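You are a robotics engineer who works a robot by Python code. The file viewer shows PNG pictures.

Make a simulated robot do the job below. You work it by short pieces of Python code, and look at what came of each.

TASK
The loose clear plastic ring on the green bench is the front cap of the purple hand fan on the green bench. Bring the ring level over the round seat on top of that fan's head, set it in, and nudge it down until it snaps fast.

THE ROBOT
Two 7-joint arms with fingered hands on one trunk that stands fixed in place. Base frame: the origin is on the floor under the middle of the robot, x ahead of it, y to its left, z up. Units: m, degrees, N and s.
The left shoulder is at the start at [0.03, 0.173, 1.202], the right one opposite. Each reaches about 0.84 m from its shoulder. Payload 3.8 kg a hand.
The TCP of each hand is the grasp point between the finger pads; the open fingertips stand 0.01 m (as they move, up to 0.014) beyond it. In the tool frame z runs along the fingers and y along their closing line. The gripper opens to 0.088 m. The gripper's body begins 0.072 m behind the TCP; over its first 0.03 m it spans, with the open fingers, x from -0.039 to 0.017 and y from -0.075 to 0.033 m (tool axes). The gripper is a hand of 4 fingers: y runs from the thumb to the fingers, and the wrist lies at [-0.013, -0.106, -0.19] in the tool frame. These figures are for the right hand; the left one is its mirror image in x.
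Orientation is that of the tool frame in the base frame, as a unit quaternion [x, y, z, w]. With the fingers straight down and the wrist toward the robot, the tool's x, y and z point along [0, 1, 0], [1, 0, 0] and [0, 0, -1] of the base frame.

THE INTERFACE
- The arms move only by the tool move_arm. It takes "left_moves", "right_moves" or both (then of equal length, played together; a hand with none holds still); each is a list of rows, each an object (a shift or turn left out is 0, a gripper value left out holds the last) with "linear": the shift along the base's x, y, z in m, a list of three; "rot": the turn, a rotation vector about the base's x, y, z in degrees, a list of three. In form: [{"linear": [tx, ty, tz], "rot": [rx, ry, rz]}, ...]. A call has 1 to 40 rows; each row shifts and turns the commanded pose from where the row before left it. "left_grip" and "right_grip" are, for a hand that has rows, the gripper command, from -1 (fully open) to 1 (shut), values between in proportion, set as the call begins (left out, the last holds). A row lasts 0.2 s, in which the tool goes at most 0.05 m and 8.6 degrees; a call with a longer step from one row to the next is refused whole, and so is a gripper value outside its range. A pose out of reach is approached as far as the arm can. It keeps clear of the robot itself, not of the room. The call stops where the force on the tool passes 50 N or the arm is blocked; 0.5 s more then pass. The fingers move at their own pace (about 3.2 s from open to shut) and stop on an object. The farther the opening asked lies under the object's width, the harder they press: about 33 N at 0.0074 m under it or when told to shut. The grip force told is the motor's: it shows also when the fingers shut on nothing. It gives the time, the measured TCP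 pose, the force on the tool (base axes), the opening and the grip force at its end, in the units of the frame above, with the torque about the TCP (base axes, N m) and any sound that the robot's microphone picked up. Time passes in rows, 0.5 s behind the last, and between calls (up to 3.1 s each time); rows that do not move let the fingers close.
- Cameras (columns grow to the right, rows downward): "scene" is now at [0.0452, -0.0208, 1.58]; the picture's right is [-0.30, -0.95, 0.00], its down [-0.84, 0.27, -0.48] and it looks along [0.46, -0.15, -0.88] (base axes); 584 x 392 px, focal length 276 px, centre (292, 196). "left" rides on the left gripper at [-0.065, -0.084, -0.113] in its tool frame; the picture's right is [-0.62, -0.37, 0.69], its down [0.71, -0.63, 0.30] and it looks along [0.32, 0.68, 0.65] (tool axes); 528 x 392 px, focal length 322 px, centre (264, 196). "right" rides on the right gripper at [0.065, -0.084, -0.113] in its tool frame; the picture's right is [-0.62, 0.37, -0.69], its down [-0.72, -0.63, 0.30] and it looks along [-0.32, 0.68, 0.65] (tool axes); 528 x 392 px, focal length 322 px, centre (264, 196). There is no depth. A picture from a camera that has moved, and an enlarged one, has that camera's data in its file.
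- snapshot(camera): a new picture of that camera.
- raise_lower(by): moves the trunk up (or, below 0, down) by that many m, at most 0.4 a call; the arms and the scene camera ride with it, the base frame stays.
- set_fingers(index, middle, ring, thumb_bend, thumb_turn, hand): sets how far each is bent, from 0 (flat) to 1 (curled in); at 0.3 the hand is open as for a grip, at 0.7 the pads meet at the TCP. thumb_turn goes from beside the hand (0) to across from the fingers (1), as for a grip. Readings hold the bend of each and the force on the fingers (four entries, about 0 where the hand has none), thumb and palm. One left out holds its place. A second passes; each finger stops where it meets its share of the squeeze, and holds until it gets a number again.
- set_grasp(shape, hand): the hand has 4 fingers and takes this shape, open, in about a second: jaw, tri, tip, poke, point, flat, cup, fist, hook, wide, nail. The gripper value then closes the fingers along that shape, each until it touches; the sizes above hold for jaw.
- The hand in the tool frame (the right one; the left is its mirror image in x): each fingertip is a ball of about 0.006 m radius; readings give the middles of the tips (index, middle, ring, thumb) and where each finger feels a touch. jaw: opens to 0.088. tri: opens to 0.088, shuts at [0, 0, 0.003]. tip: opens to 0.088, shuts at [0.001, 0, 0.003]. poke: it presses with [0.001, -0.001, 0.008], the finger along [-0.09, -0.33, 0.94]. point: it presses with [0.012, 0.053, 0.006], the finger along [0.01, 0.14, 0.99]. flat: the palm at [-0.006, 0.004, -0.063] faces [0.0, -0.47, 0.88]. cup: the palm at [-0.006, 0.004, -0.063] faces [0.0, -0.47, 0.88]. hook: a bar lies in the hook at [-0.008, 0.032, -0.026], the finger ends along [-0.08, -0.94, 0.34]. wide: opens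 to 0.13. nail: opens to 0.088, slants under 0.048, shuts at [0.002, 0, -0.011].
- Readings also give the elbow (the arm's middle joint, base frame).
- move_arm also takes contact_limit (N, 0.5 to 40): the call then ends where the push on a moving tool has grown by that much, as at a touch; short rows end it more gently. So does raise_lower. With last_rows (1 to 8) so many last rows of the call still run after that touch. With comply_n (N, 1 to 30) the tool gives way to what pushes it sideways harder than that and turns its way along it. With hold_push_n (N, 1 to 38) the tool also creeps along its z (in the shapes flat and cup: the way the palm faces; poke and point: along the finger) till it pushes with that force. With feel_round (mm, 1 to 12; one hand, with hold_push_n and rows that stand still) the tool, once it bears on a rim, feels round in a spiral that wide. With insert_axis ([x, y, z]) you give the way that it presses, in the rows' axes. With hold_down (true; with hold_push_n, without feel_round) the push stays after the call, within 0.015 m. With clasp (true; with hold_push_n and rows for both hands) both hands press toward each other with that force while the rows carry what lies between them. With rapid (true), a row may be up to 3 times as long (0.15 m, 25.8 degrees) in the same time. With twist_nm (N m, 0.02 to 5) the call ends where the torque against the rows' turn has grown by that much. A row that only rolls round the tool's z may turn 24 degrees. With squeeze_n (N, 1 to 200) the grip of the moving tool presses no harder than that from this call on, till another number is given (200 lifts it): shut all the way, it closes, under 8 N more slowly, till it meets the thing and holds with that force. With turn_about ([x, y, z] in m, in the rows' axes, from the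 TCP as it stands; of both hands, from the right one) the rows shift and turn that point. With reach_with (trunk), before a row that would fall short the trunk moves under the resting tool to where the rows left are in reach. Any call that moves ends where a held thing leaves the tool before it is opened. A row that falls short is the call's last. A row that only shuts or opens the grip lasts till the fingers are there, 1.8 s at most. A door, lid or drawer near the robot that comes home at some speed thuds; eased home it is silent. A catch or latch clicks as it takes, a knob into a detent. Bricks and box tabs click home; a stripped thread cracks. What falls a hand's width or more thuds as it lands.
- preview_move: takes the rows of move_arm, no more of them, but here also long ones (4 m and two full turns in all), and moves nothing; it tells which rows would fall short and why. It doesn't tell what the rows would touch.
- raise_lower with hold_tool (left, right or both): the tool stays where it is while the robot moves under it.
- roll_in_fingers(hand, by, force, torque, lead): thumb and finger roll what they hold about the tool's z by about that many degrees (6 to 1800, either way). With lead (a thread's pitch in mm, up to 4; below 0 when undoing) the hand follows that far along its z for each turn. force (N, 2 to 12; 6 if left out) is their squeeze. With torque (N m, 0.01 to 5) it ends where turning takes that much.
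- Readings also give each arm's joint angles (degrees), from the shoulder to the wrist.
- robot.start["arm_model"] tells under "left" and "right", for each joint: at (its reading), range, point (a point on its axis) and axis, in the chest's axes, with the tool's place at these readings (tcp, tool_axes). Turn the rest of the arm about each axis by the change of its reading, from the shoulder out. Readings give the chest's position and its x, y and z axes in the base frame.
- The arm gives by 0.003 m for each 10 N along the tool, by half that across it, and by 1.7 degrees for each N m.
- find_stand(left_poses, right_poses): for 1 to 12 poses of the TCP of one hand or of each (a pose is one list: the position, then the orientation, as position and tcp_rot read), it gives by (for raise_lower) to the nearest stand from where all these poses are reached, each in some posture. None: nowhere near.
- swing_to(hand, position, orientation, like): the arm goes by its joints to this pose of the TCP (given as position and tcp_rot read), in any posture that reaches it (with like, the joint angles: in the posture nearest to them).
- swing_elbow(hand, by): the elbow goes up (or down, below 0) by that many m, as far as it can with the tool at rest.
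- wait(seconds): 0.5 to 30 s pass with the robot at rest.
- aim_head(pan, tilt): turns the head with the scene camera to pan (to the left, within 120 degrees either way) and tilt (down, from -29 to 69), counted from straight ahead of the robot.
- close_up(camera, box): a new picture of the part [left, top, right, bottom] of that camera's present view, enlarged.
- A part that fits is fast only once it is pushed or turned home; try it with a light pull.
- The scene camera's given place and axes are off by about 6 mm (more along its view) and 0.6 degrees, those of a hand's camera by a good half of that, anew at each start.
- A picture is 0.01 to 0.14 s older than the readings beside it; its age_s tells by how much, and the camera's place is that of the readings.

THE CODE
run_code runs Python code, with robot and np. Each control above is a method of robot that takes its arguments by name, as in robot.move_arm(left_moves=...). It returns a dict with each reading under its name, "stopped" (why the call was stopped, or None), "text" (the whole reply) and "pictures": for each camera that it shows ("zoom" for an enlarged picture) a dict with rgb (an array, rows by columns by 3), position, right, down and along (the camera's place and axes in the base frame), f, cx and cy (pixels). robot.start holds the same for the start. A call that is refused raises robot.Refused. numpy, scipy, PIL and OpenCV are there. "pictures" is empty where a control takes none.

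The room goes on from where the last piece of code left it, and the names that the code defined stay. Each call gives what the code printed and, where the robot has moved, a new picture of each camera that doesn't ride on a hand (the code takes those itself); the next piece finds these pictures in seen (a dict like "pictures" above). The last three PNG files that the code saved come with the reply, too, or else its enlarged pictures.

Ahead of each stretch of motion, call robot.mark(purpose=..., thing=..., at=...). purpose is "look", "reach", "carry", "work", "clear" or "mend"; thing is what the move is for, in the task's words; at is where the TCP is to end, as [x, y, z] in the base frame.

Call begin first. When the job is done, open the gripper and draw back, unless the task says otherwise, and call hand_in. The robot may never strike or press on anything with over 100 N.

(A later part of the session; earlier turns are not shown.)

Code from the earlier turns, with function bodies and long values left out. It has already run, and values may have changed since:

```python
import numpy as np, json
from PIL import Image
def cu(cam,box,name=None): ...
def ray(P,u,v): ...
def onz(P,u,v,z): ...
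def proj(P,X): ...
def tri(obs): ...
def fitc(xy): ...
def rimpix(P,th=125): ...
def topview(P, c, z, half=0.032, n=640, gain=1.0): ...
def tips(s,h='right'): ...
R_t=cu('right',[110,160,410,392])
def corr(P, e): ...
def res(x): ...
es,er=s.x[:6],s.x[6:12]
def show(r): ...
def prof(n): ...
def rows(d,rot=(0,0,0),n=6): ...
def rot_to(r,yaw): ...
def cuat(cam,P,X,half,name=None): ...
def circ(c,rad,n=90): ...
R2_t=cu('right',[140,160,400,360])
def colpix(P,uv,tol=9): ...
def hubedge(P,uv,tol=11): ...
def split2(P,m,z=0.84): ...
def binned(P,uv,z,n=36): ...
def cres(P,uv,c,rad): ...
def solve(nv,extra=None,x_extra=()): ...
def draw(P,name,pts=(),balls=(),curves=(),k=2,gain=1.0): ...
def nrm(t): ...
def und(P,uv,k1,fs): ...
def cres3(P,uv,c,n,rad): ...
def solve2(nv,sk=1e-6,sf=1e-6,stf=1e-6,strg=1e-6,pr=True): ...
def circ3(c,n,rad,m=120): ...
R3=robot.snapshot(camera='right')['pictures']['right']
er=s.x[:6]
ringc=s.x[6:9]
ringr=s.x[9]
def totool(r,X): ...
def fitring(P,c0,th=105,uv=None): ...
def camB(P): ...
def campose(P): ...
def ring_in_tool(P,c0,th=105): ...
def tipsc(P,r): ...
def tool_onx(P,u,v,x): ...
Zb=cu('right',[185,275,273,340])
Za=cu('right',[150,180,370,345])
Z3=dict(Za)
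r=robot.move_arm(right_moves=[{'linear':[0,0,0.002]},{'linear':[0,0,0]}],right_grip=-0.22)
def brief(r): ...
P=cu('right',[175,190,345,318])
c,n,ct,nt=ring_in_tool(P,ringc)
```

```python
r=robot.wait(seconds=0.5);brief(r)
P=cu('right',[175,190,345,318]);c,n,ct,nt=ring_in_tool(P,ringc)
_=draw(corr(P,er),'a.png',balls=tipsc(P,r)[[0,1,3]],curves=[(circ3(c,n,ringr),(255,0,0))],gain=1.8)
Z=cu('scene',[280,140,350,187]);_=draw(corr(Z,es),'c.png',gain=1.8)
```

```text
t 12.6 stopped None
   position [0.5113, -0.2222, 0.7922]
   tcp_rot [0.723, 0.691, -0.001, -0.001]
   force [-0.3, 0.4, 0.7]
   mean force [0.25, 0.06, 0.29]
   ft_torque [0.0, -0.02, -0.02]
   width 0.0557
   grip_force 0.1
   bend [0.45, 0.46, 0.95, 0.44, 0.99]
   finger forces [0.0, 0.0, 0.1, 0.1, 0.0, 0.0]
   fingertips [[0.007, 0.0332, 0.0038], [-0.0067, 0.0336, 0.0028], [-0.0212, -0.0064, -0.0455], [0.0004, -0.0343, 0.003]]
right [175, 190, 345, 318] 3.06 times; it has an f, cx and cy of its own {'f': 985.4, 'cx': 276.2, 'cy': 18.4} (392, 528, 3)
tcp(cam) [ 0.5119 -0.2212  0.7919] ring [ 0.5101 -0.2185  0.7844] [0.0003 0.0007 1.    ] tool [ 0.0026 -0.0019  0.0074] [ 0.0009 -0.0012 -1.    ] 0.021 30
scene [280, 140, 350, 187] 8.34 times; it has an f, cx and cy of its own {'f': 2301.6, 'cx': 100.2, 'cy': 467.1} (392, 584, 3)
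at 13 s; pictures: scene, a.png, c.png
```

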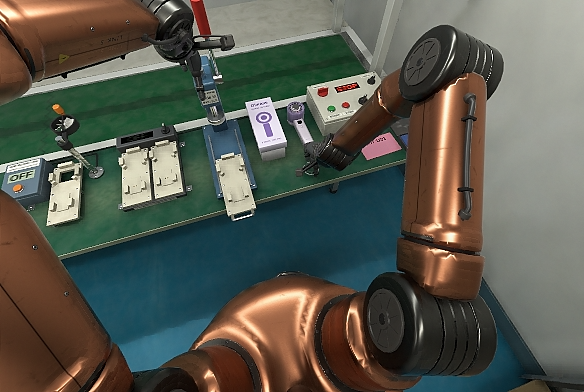

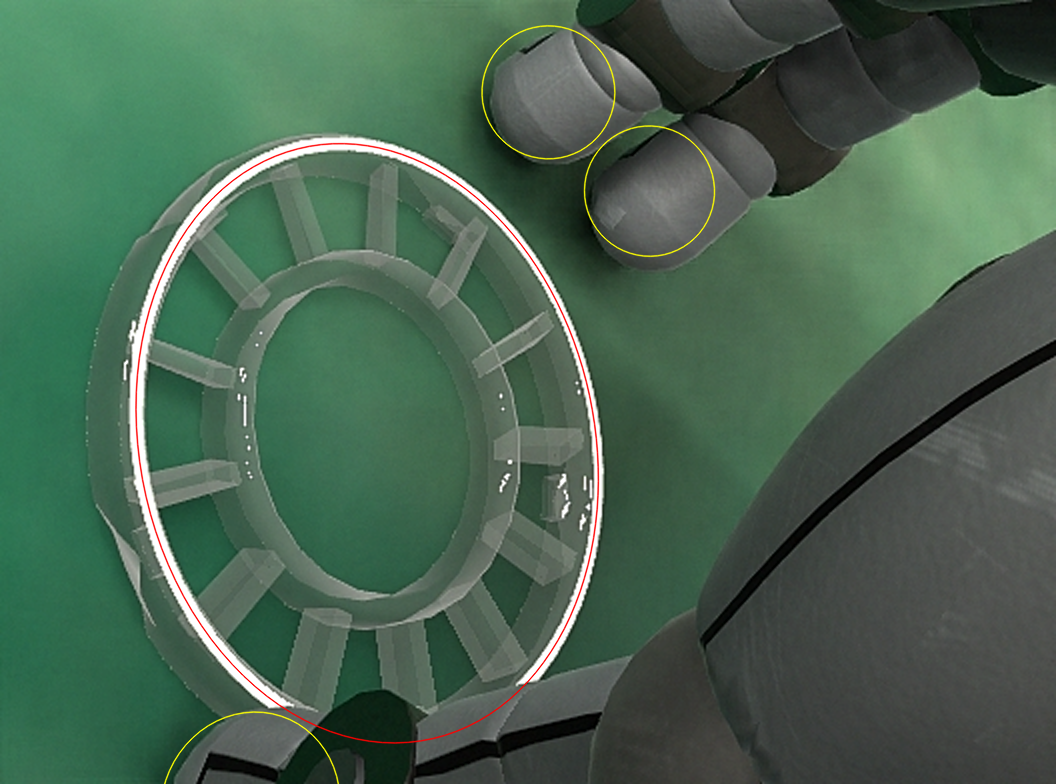

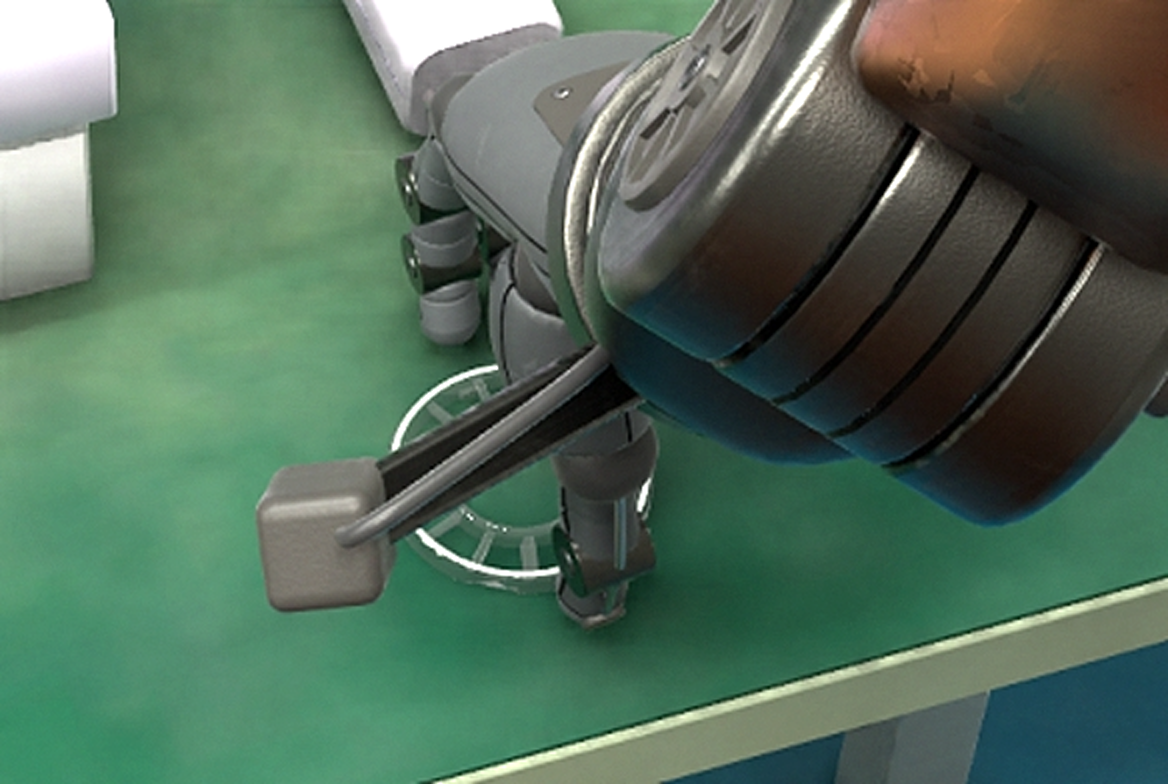

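```python
robot.mark(purpose='mend',thing='clear plastic ring',at=[0.5108,-0.2188,0.789])
mv=[{'linear':[-0.0005,0.0013,-0.0002]},{'linear':[-0.0005,0.0012,-0.0004]}]+[{'linear':[0,0,-0.0005]}]*9
r=robot.move_arm(right_moves=mv,contact_limit=3.5);brief(r)
P=cu('right',[175,190,345,318]);c,n,ct,nt=ring_in_tool(P,ringc)
_=draw(corr(P,er),'a.png',balls=tipsc(P,r)[[0,1,3]],curves=[(circ3(c,n,ringr),(255,0,0))],gain=1.8)
```

```text
t 15.0 stopped stopped in row 9 (right hand): the force on the tool changed by as much as was asked; the commanded pose now lies on the row's line, as far along as the tool got
   position [0.5115, -0.2192, 0.7901]
   tcp_rot [0.724, 0.69, 0.001, 0.001]
   force [-0.5, -0.4, 2.9]
   ft_torque [-0.04, -0.05, -0.03]
   width 0.0548
   grip_force 0.0
   bend [0.46, 0.46, 0.95, 0.44, 0.99]
   finger forces [0.1, 2.4, 0.0, 0.1, 0.1, 0.0]
   fingertips [[0.007, 0.0319, 0.0042], [-0.007, 0.0325, 0.0034], [-0.0212, -0.0064, -0.0455], [0.0004, -0.0343, 0.003]]
   touch [None, [-0.0093, 0.0325, 0.0101], None, None]
  >> stopped in row 9 (right hand): the force on the tool changed by as much as was asked; the commanded pose now lies on the row's line, as far along as the tool got
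right [175, 190, 345, 318] 3.06 times; it has an f, cx and cy of its own {'f': 985.4, 'cx': 276.2, 'cy': 18.4} (392, 528, 3)
tcp(cam) [ 0.5123 -0.219   0.7893] ring [ 0.5103 -0.2188  0.7831] [-0.0008  0.0036  1.    ] tool [ 0.0002 -0.002   0.0062] [ 0.0012 -0.0005 -1.    ] 0.018 28
at 15 s; pictures: scene, a.png
```

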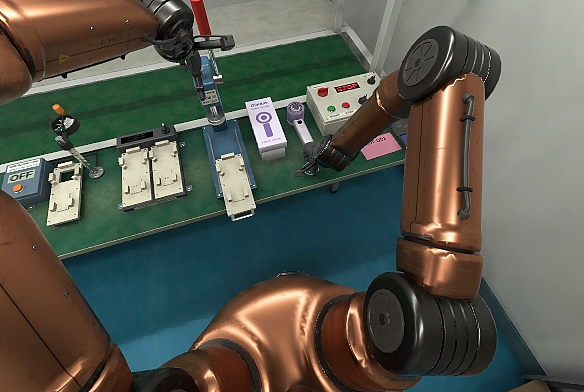

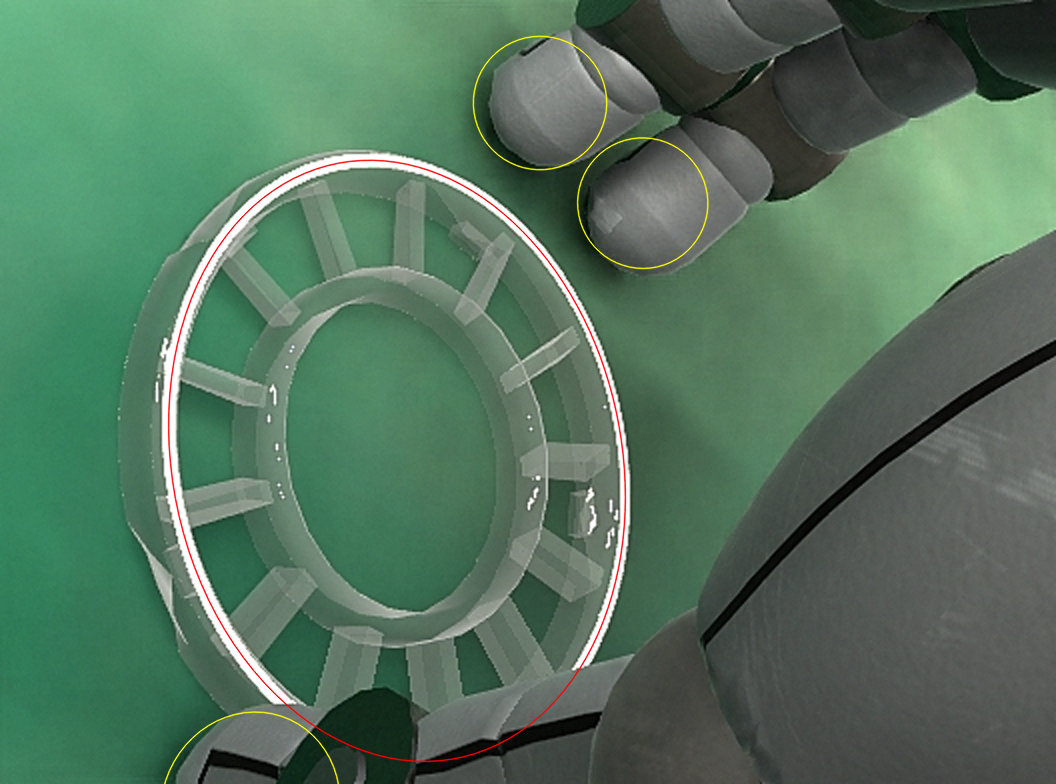

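```python
robot.mark(purpose='mend',thing='clear plastic ring',at=[0.5108,-0.2200,0.801])
r=robot.move_arm(right_moves=rows([-0.0007,-0.0012,0.013],n=3))
r=robot.set_grasp(shape='nail',hand='right');brief(r)
r=robot.move_arm(right_moves=[{'linear':[0,0,-0.0005]}]*7,right_grip=-0.27);brief(r)
P=cu('right',[150,190,350,340]);c,n,ct,nt=ring_in_tool(P,ringc)
Z=cu('right',[150,170,390,350]);_=draw(corr(Z,er),'a.png',balls=tipsc(Z,r)[[0,3]],curves=[(circ3(c,n,ringr),(255,0,0))],gain=1.8,k=3)
Zs=cu('scene',[280,140,350,187]);_=draw(corr(Zs,es),'c.png',gain=1.8)
```

```text
t 16.8 stopped None
   position [0.5105, -0.2203, 0.8021]
   tcp_rot [0.724, 0.69, 0.0, -0.001]
   force [-0.1, 0.0, 0.6]
   ft_torque [-0.03, 0.0, -0.05]
   width 0.0784
   grip_force 0.1
   bend [0.32, 0.9, 0.95, 0.35, 0.98]
   finger forces [0.1, 0.0, 0.0, 0.0, 0.0, 0.0]
   fingertips [[0.0013, 0.0463, 0.0026], [-0.0081, -0.0035, -0.0352], [-0.0212, -0.0064, -0.0455], [-0.0003, -0.0501, 0.0016]]
t 20.3 stopped None
   position [0.5084, -0.221, 0.7998]
   tcp_rot [0.724, 0.69, 0.0, 0.0]
   force [0.2, -0.1, -0.1]
   ft_torque [0.01, 0.0, -0.01]
   width 0.056
   grip_force 0.0
   bend [0.49, 0.93, 0.95, 0.38, 1.0]
   finger forces [0.1, 0.0, 0.0, 0.0, 0.0, 0.0]
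   fingertips [[0.0004, 0.0329, -0.006], [-0.0076, -0.0031, -0.0402], [-0.0215, -0.006, -0.0474], [0.0001, -0.0339, -0.0069]]
right [150, 190, 350, 340] 2.61 times; it has an f, cx and cy of its own {'f': 840.8, 'cx': 300.6, 'cy': 15.7} (392, 528, 3)
tcp(cam) [ 0.5106 -0.2201  0.7995] ring [ 0.5099 -0.2185  0.7841] [0.0005 0.001  1.    ] tool [ 0.0015 -0.0008  0.0155] [ 0.0001 -0.0011 -1.    ] 0.025 33
right [150, 170, 390, 350] 2.18 times; it has an f, cx and cy of its own {'f': 700.7, 'cx': 250.9, 'cy': 56.6} (392, 528, 3)
scene [280, 140, 350, 187] 8.34 times; it has an f, cx and cy of its own {'f': 2301.6, 'cx': 100.2, 'cy': 467.1} (392, 584, 3)
at 20 s; pictures: scene, a.png, c.png
```

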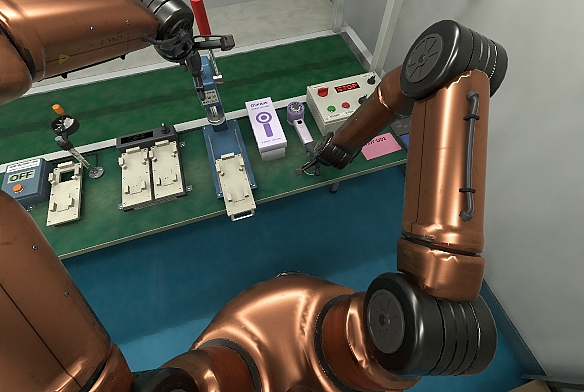

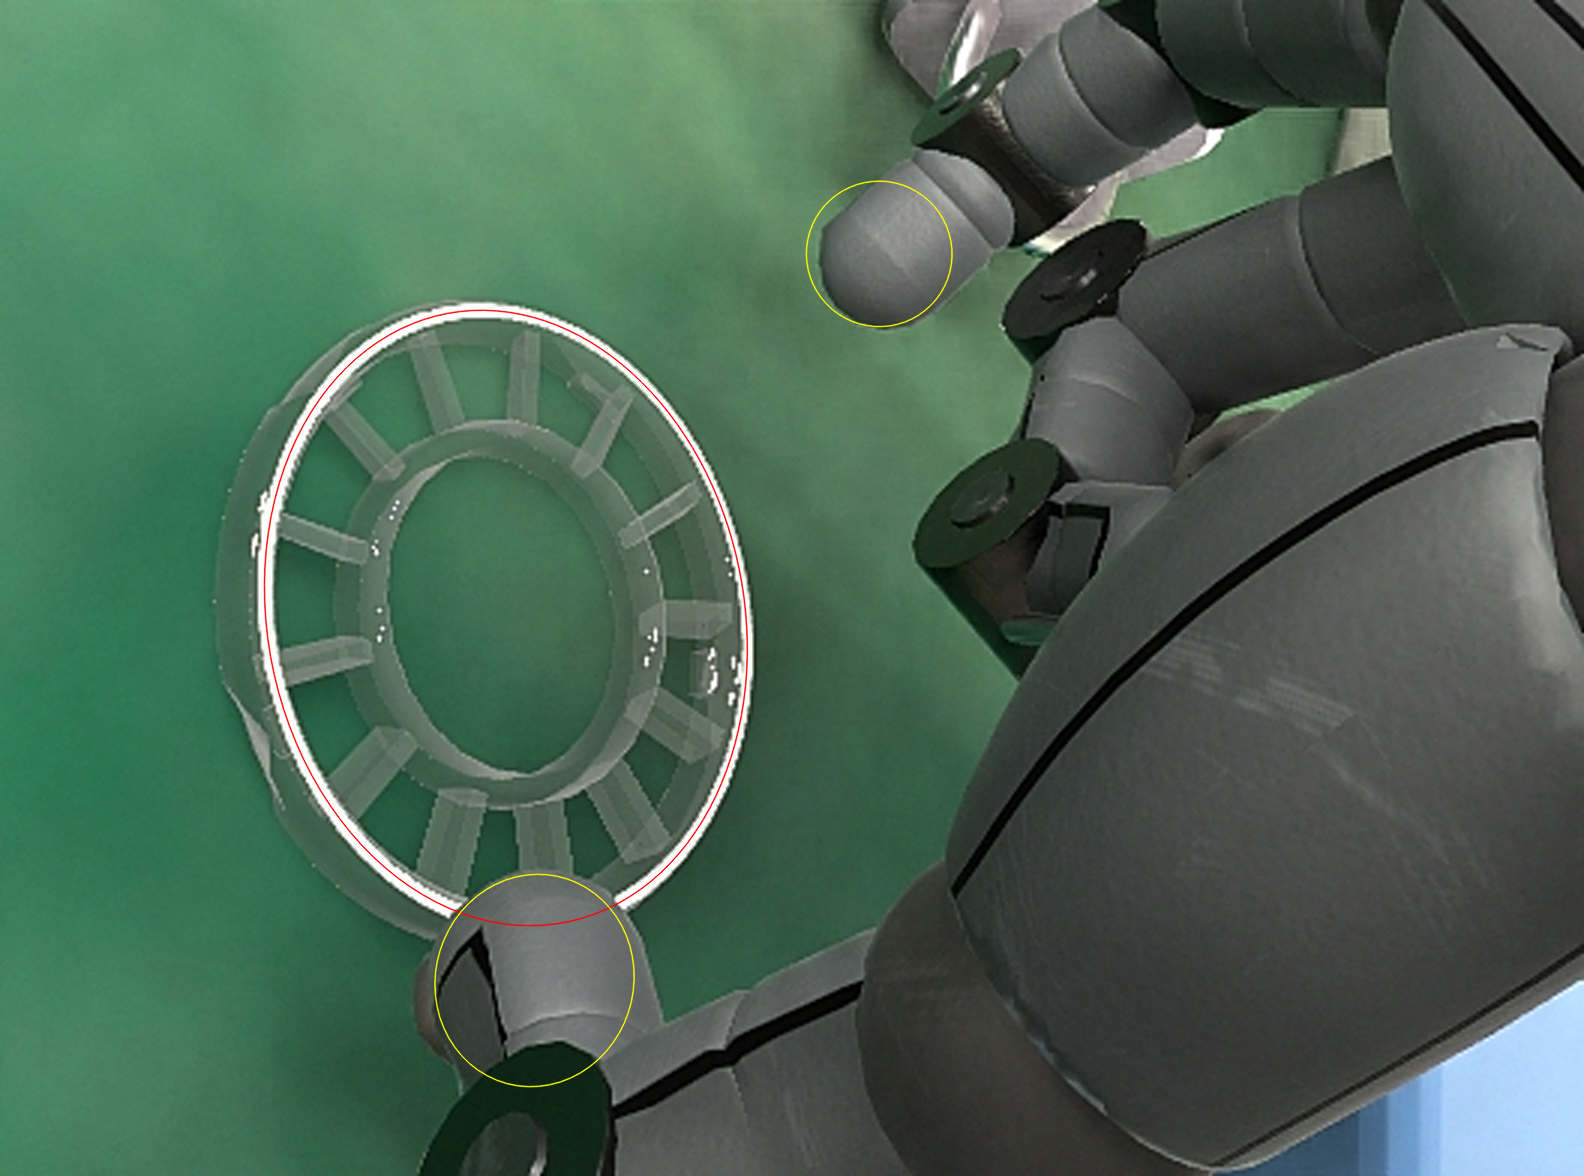

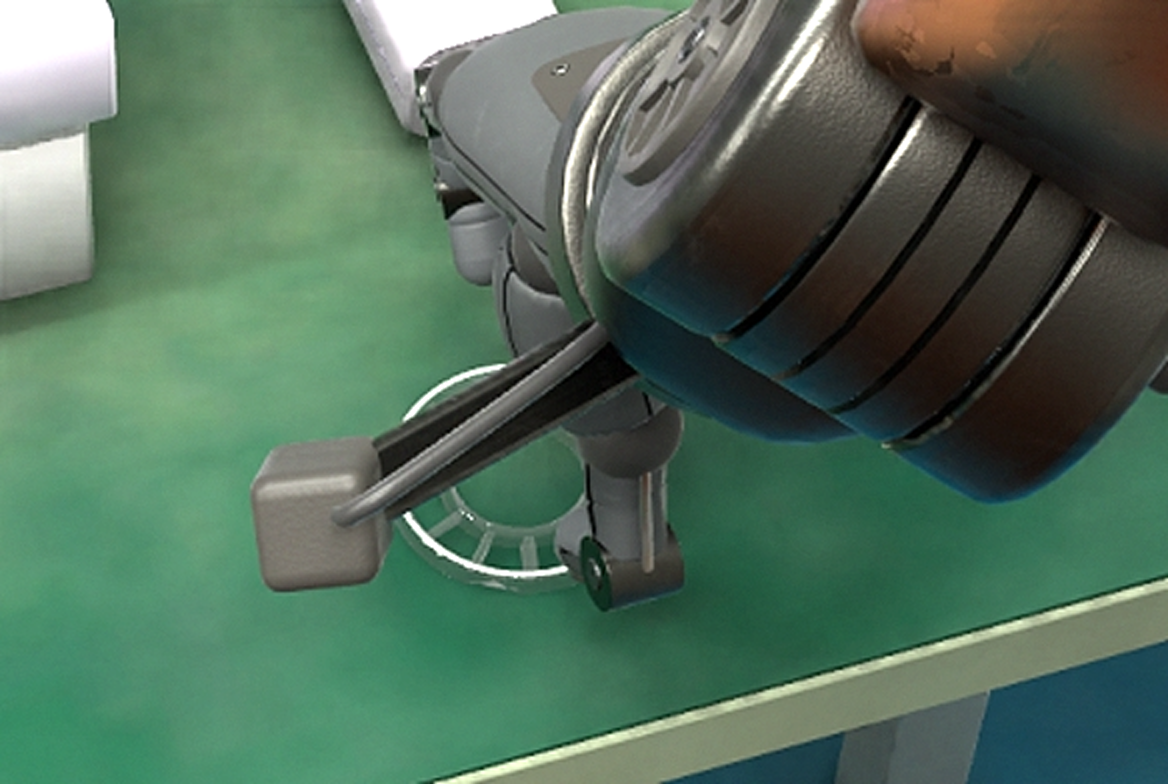

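```python
robot.mark(purpose='reach',thing='clear plastic ring',at=[0.5102,-0.2190,0.781])
mv=rows([-0.0003,0.0011,-0.014],n=4)+[{'linear':[0,0,-0.0006]}]*14
r=robot.move_arm(right_moves=mv,contact_limit=3.0);brief(r)
P=cu('right',[185,180,375,322]);c,n,ct,nt=ring_in_tool(P,ringc)
Z=cu('right',[170,170,410,350]);_=draw(corr(Z,er),'a.png',balls=tipsc(Z,r)[[0,3]],gain=1.8,k=3)
Zs=cu('scene',[285,148,340,185]);_=draw(corr(Zs,es),'c.png',gain=1.8)
```

```text
t 23.6 stopped stopped in row 14 (right hand): the force on the tool changed by as much as was asked; the commanded pose now lies on the row's line, as far along as the tool got
   position [0.5099, -0.2189, 0.7804]
   tcp_rot [0.724, 0.69, 0.0, -0.001]
   force [-0.5, 0.7, 0.3]
   ft_torque [-0.01, 0.02, -0.01]
   width 0.056
   grip_force 0.0
   bend [0.49, 0.93, 0.95, 0.38, 1.0]
   finger forces [0.6, 0.1, 0.1, 0.0, 0.8, 0.0]
   fingertips [[-0.0008, 0.0342, -0.006], [-0.0076, -0.0031, -0.0402], [-0.0215, -0.006, -0.0474], [0.0001, -0.0339, -0.0069]]
   touch [[0.0035, 0.0341, 0.0007], None, None, [-0.0029, -0.0332, 0.0006]]
  >> stopped in row 14 (right hand): the force on the tool changed by as much as was asked; the commanded pose now lies on the row's line, as far along as the tool got
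right [185, 180, 375, 322] 2.76 times; it has an f, cx and cy of its own {'f': 888.2, 'cx': 219.8, 'cy': 44.2} (392, 528, 3)
tcp(cam) [ 0.5101 -0.2193  0.7809] ring [ 0.5094 -0.2193  0.7838] [0.0018 0.0015 1.    ] tool [-0.     -0.0007 -0.003 ] [-0.0003 -0.0015 -1.    ] 0.026 36
right [170, 170, 410, 350] 2.18 times; it has an f, cx and cy of its own {'f': 700.7, 'cx': 207.4, 'cy': 56.6} (392, 528, 3)
scene [285, 148, 340, 185] 10.59 times; it has an f, cx and cy of its own {'f': 2923.7, 'cx': 74.8, 'cy': 508.5} (392, 584, 3)
at 24 s; pictures: scene, a.png, c.png
```

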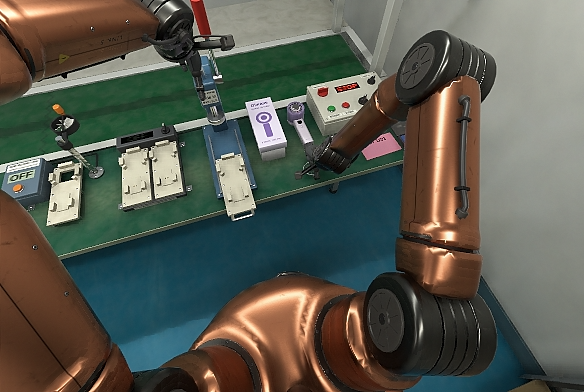

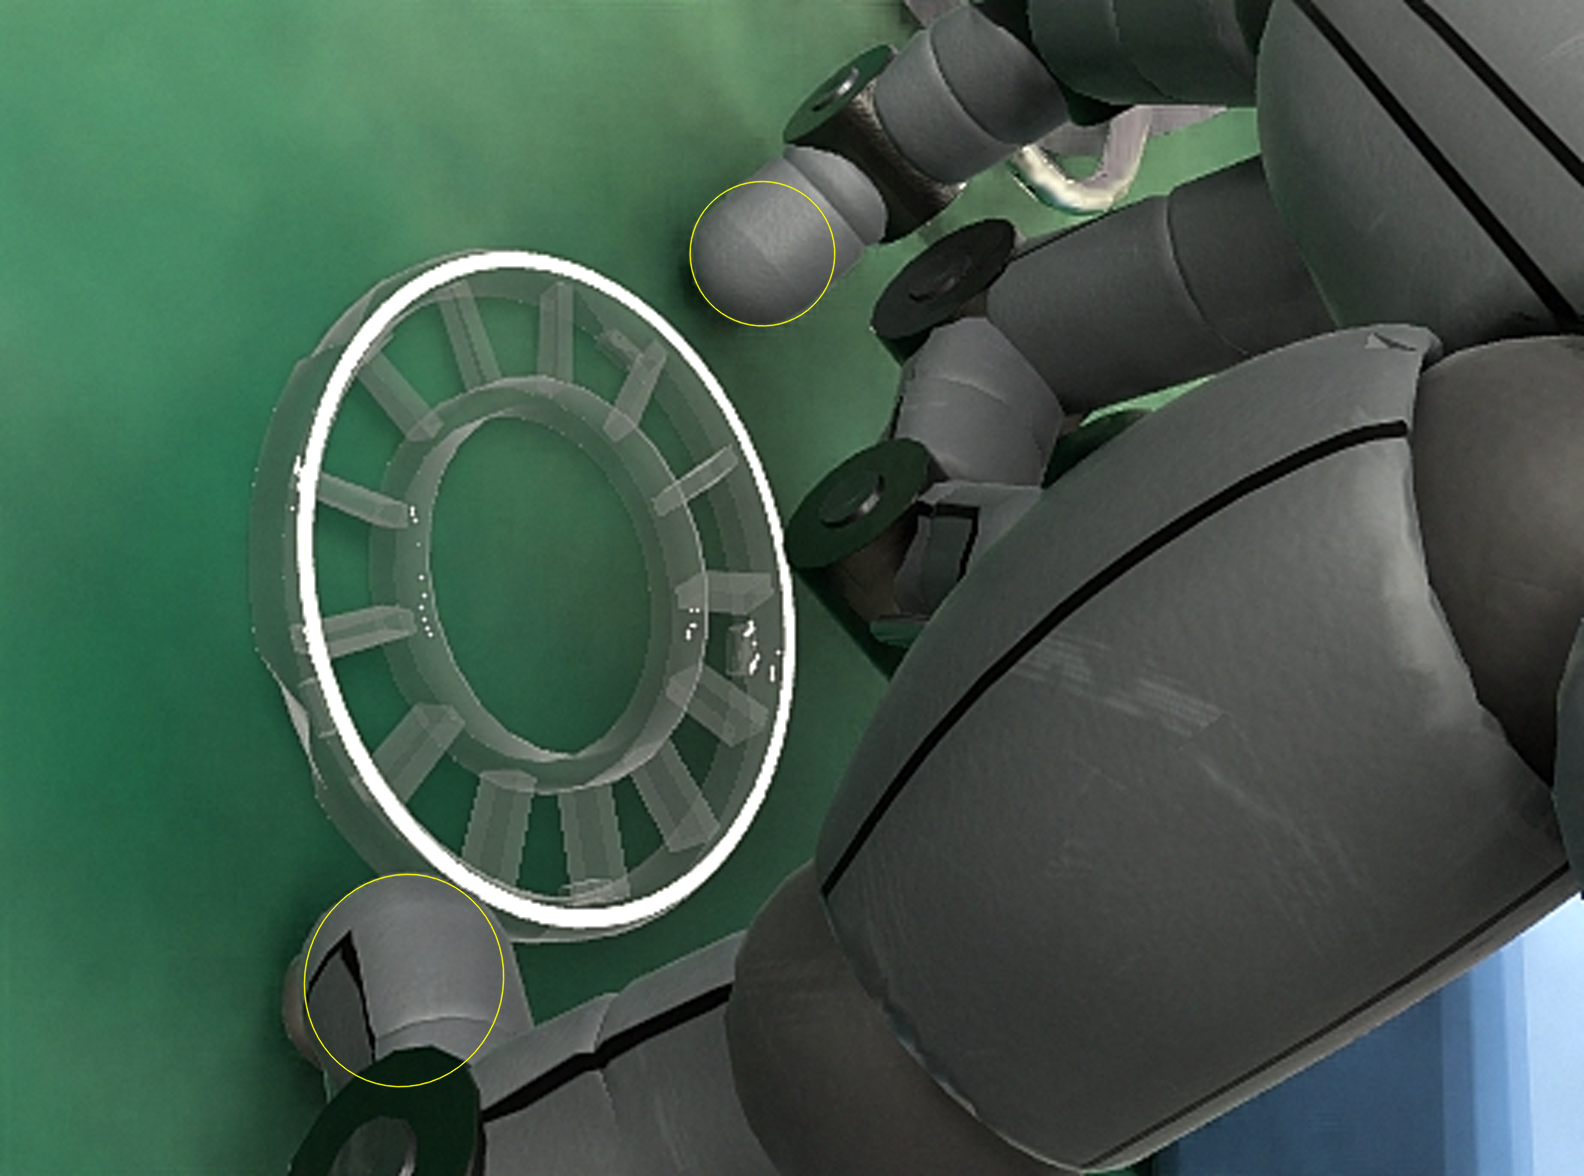

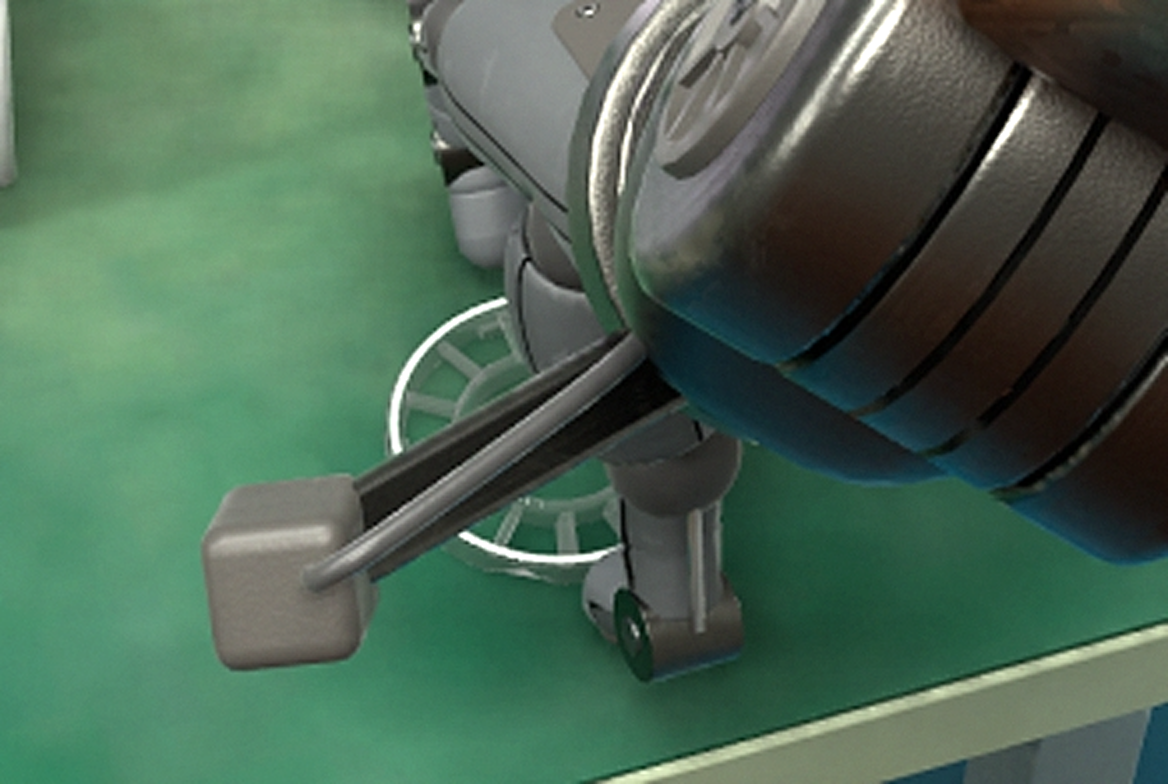

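```python
robot.mark(purpose='reach',thing='clear plastic ring',at=[0.5097,-0.2190,0.777])
mv=[{'linear':[-0.0003,0,0]}]+[{'linear':[0,0,-0.0005]}]*12
r=robot.move_arm(right_moves=mv,right_grip=-0.09,squeeze_n=5,contact_limit=3.0);brief(r)
P=cu('right',[185,180,375,322]);c,n,ct,nt=ring_in_tool(P,ringc)
Z=cu('right',[170,170,410,350]);_=draw(corr(Z,er),'a.png',balls=tipsc(Z,r)[[0,3]],gain=1.8,k=2)
```

```text
t 27.2 stopped stopped in row 13 (right hand): the force on the tool changed by as much as was asked; the commanded pose now lies on the row's line, as far along as the tool got
   position [0.51, -0.2196, 0.7772]
   tcp_rot [0.724, 0.69, 0.0, -0.001]
   force [-0.5, 0.2, 1.7]
   ft_torque [0.04, 0.04, 0.01]
   width 0.0485
   grip_force 0.2
   bend [0.54, 0.93, 0.95, 0.38, 1.0]
   finger forces [0.0, 0.1, 0.0, 0.0, 1.5, 0.0]
   fingertips [[-0.0003, 0.0309, -0.0113], [-0.0064, -0.0026, -0.0392], [-0.0207, -0.0058, -0.0458], [0.0, -0.0304, -0.0115]]
   touch [None, None, None, [-0.0021, -0.0264, -0.004]]
  >> stopped in row 13 (right hand): the force on the tool changed by as much as was asked; the commanded pose now lies on the row's line, as far along as the tool got
right [185, 180, 375, 322] 2.76 times; it has an f, cx and cy of its own {'f': 888.2, 'cx': 219.8, 'cy': 44.2} (392, 528, 3)
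tcp(cam) [ 0.5101 -0.2193  0.7755] ring [ 0.5107 -0.2192  0.7825] [-0.0038  0.0022  1.    ] tool [ 0.0001  0.0005 -0.0071] [ 0.001  -0.0075 -1.    ] 0.021 22
right [170, 170, 410, 350] 2.18 times; it has an f, cx and cy of its own {'f': 700.7, 'cx': 207.4, 'cy': 56.6} (392, 528, 3)
at 27 s; pictures: scene, a.png
```

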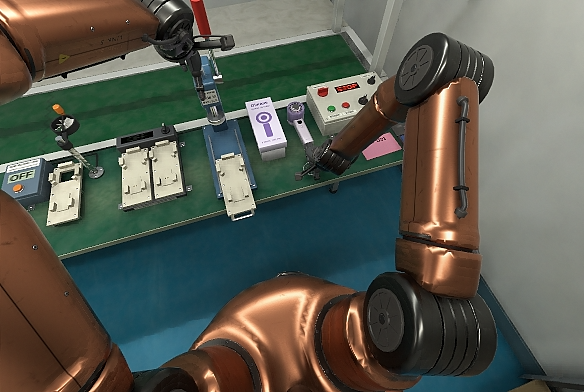

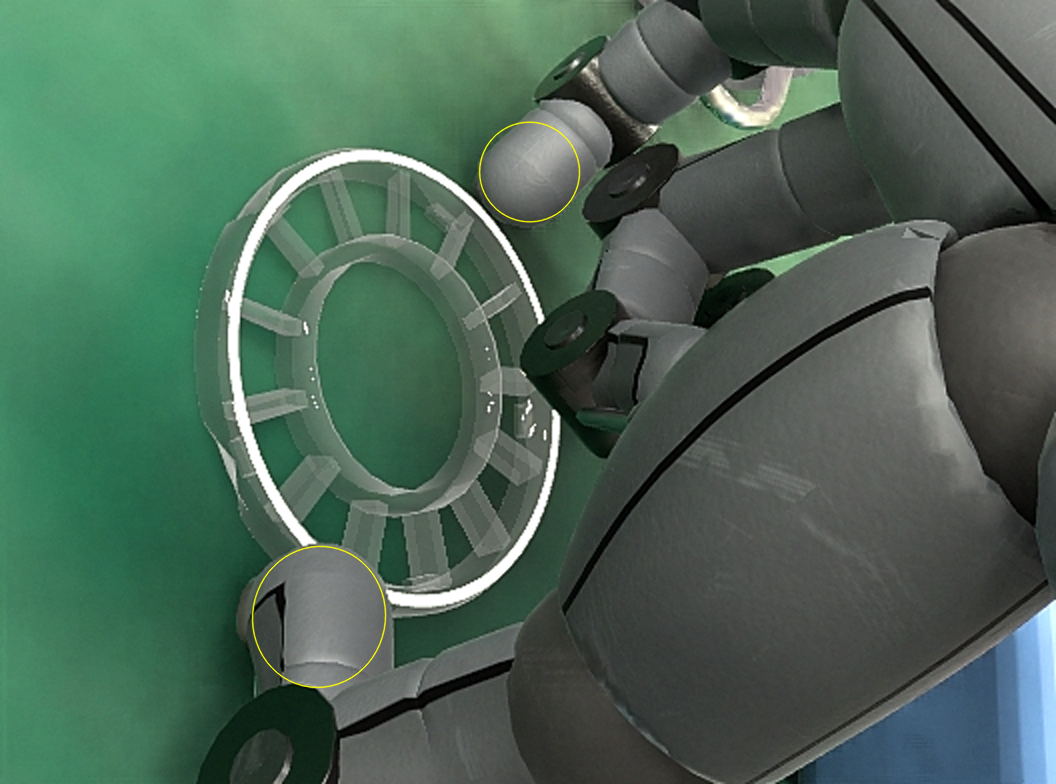

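```python
r=robot.move_arm(right_moves=[{'linear':[0,0,0]}]*3,right_grip=1,squeeze_n=5,hold_push_n=3);brief(r)
P=cu('right',[185,180,375,322]);c,n,ct,nt=ring_in_tool(P,ringc)
Z=cu('right',[170,170,410,350]);_=draw(corr(Z,er),'a.png',balls=tipsc(Z,r)[[0,3]],gain=1.8,k=3)
Zs=cu('scene',[285,148,340,185]);_=draw(corr(Zs,es),'c.png',gain=1.8)
```

```text
t 28.6 stopped None
   position [0.5097, -0.2197, 0.7773]
   tcp_rot [0.724, 0.69, 0.001, 0.0]
   force [-2.1, 0.0, 2.3]
   mean force [-1.78, 0.01, 3.72]
   ft_torque [0.0, -0.01, -0.02]
   width 0.043
   grip_force 5.4
   bend [0.57, 0.99, 0.99, 0.38, 1.0]
   finger forces [5.1, 0.1, 0.0, 0.0, 7.5, 0.1]
   fingertips [[0.0012, 0.0281, -0.0115], [-0.0072, -0.0024, -0.0475], [-0.0212, -0.0054, -0.0516], [0.0008, -0.0284, -0.0108]]
   touch [[0.0017, 0.0257, -0.0078], None, None, [-0.0012, -0.0243, -0.0068]]
right [185, 180, 375, 322] 2.76 times; it has an f, cx and cy of its own {'f': 888.2, 'cx': 219.8, 'cy': 44.2} (392, 528, 3)
tcp(cam) [ 0.5085 -0.2196  0.7759] ring [ 0.5103 -0.2196  0.7825] [-0.0071 -0.002   1.    ] tool [ 0.0001  0.0018 -0.0066] [-0.003  -0.0068 -1.    ] 0.026 17
right [170, 170, 410, 350] 2.18 times; it has an f, cx and cy of its own {'f': 700.7, 'cx': 207.4, 'cy': 56.6} (392, 528, 3)
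scene [285, 148, 340, 185] 10.59 times; it has an f, cx and cy of its own {'f': 2923.7, 'cx': 74.8, 'cy': 508.5} (392, 584, 3)
at 29 s; pictures: scene, a.png, c.png
```

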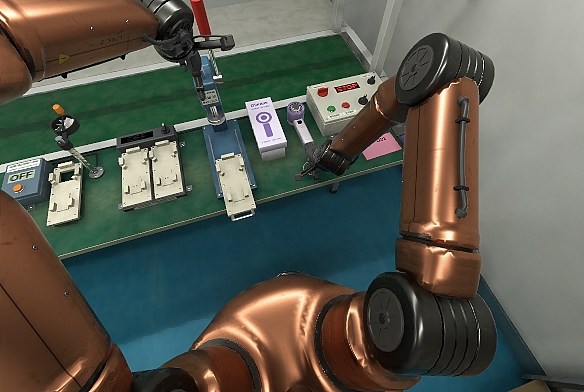

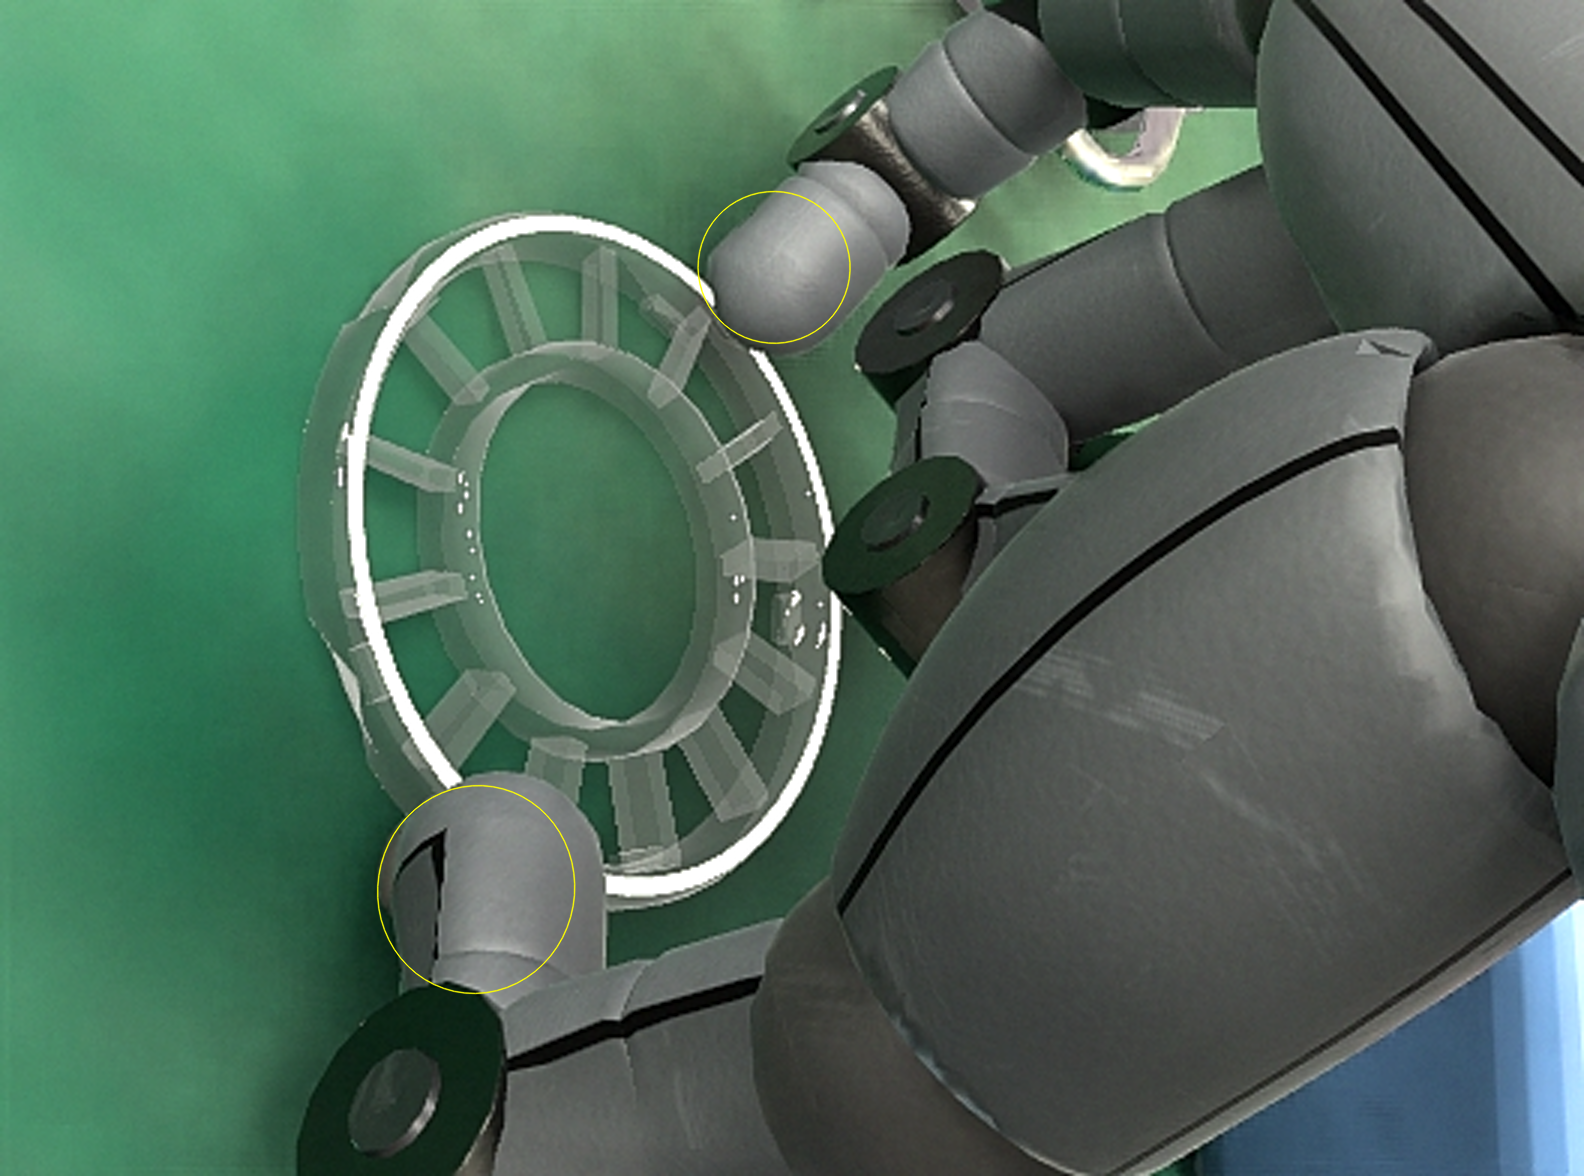

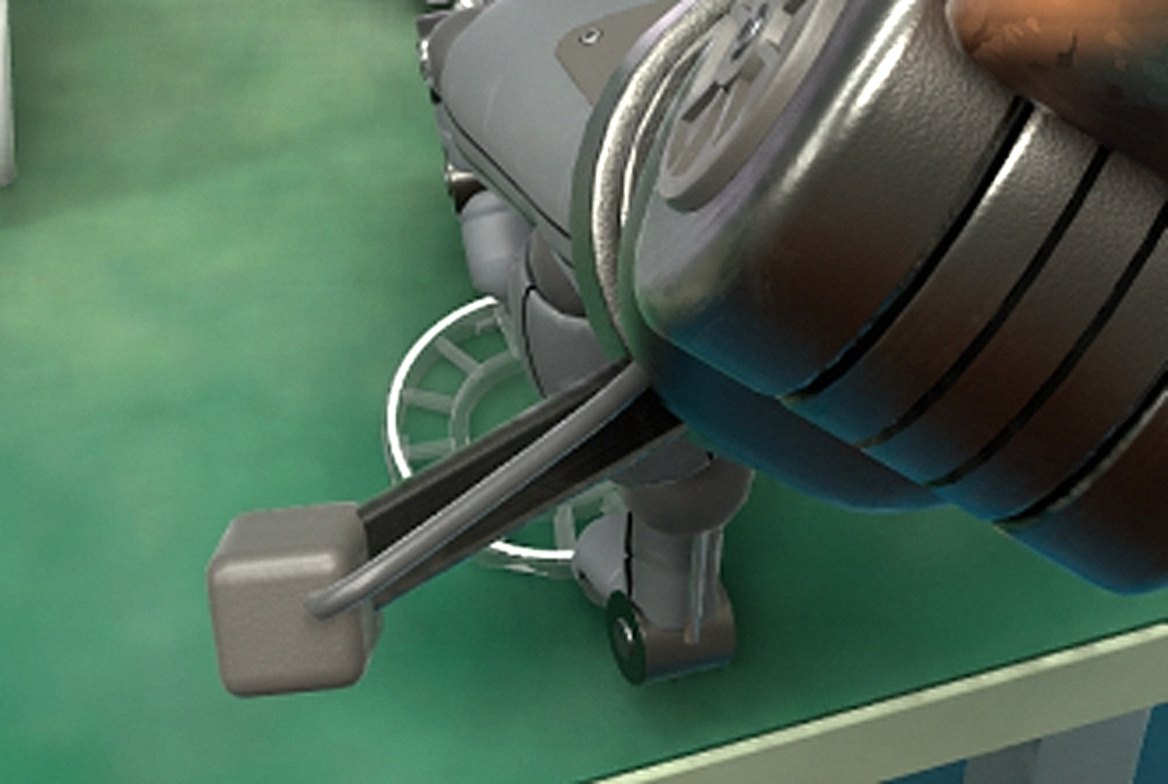

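```python
robot.mark(purpose='carry',thing='clear plastic ring',at=[0.5097,-0.2195,0.795])
r=robot.move_arm(right_moves=[{'linear':[0,0,0.004]},{'linear':[0,0,0.007]},{'linear':[0,0,0.007]}]);brief(r)
def rimall(P,c,n,th=105,tol=0.003):
    Pc=corr(P,er);g=P['rgb'].astype(float).min(2);v,u=np.nonzero(g>th);uv=np.c_[u+.5,v+.5]
    d=cres3(Pc,uv,c,n,ringr);k=np.abs(d)<tol;return uv[k,0],uv[k,1]
P=cu('right',[185,180,375,322]);c,n,ct,nt=ring_in_tool(P,ringc+[0,0,.016])
Z=cu('right',[170,170,410,350]);_=draw(corr(Z,er),'a.png',balls=tipsc(Z,r)[[0,3]],gain=1.8,k=3)
Zs=cu('scene',[285,148,340,185]);_=draw(corr(Zs,es),'c.png',gain=1.8)
```

```text
t 29.6 stopped None
   position [0.5093, -0.2185, 0.7947]
   tcp_rot [0.724, 0.69, 0.001, 0.0]
   force [0.5, 0.2, -0.1]
   ft_torque [-0.03, 0.0, 0.02]
   width 0.043
   grip_force 5.0
   bend [0.57, 0.99, 1.0, 0.39, 1.0]
   finger forces [5.3, 0.0, 0.0, 0.0, 5.0, 0.0]
   fingertips [[0.0012, 0.0281, -0.0115], [-0.0065, -0.0021, -0.0478], [-0.0215, -0.0054, -0.0534], [0.0, -0.0276, -0.0115]]
   touch [[-0.0002, 0.0257, -0.005], None, None, [-0.0019, -0.0235, -0.0054]]
right [185, 180, 375, 322] 2.76 times; it has an f, cx and cy of its own {'f': 888.2, 'cx': 219.8, 'cy': 44.2} (392, 528, 3)
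tcp(cam) [ 0.511  -0.2184  0.7929] ring [ 0.5137 -0.2184  0.798 ] [0.0061 0.027  0.9996] tool [ 0.0001  0.0026 -0.0052] [ 0.0264  0.0049 -0.9996] 0.017 18
right [170, 170, 410, 350] 2.18 times; it has an f, cx and cy of its own {'f': 700.7, 'cx': 207.4, 'cy': 56.6} (392, 528, 3)
scene [285, 148, 340, 185] 10.59 times; it has an f, cx and cy of its own {'f': 2923.7, 'cx': 74.8, 'cy': 508.5} (392, 584, 3)
at 30 s; pictures: scene, a.png, c.png
```

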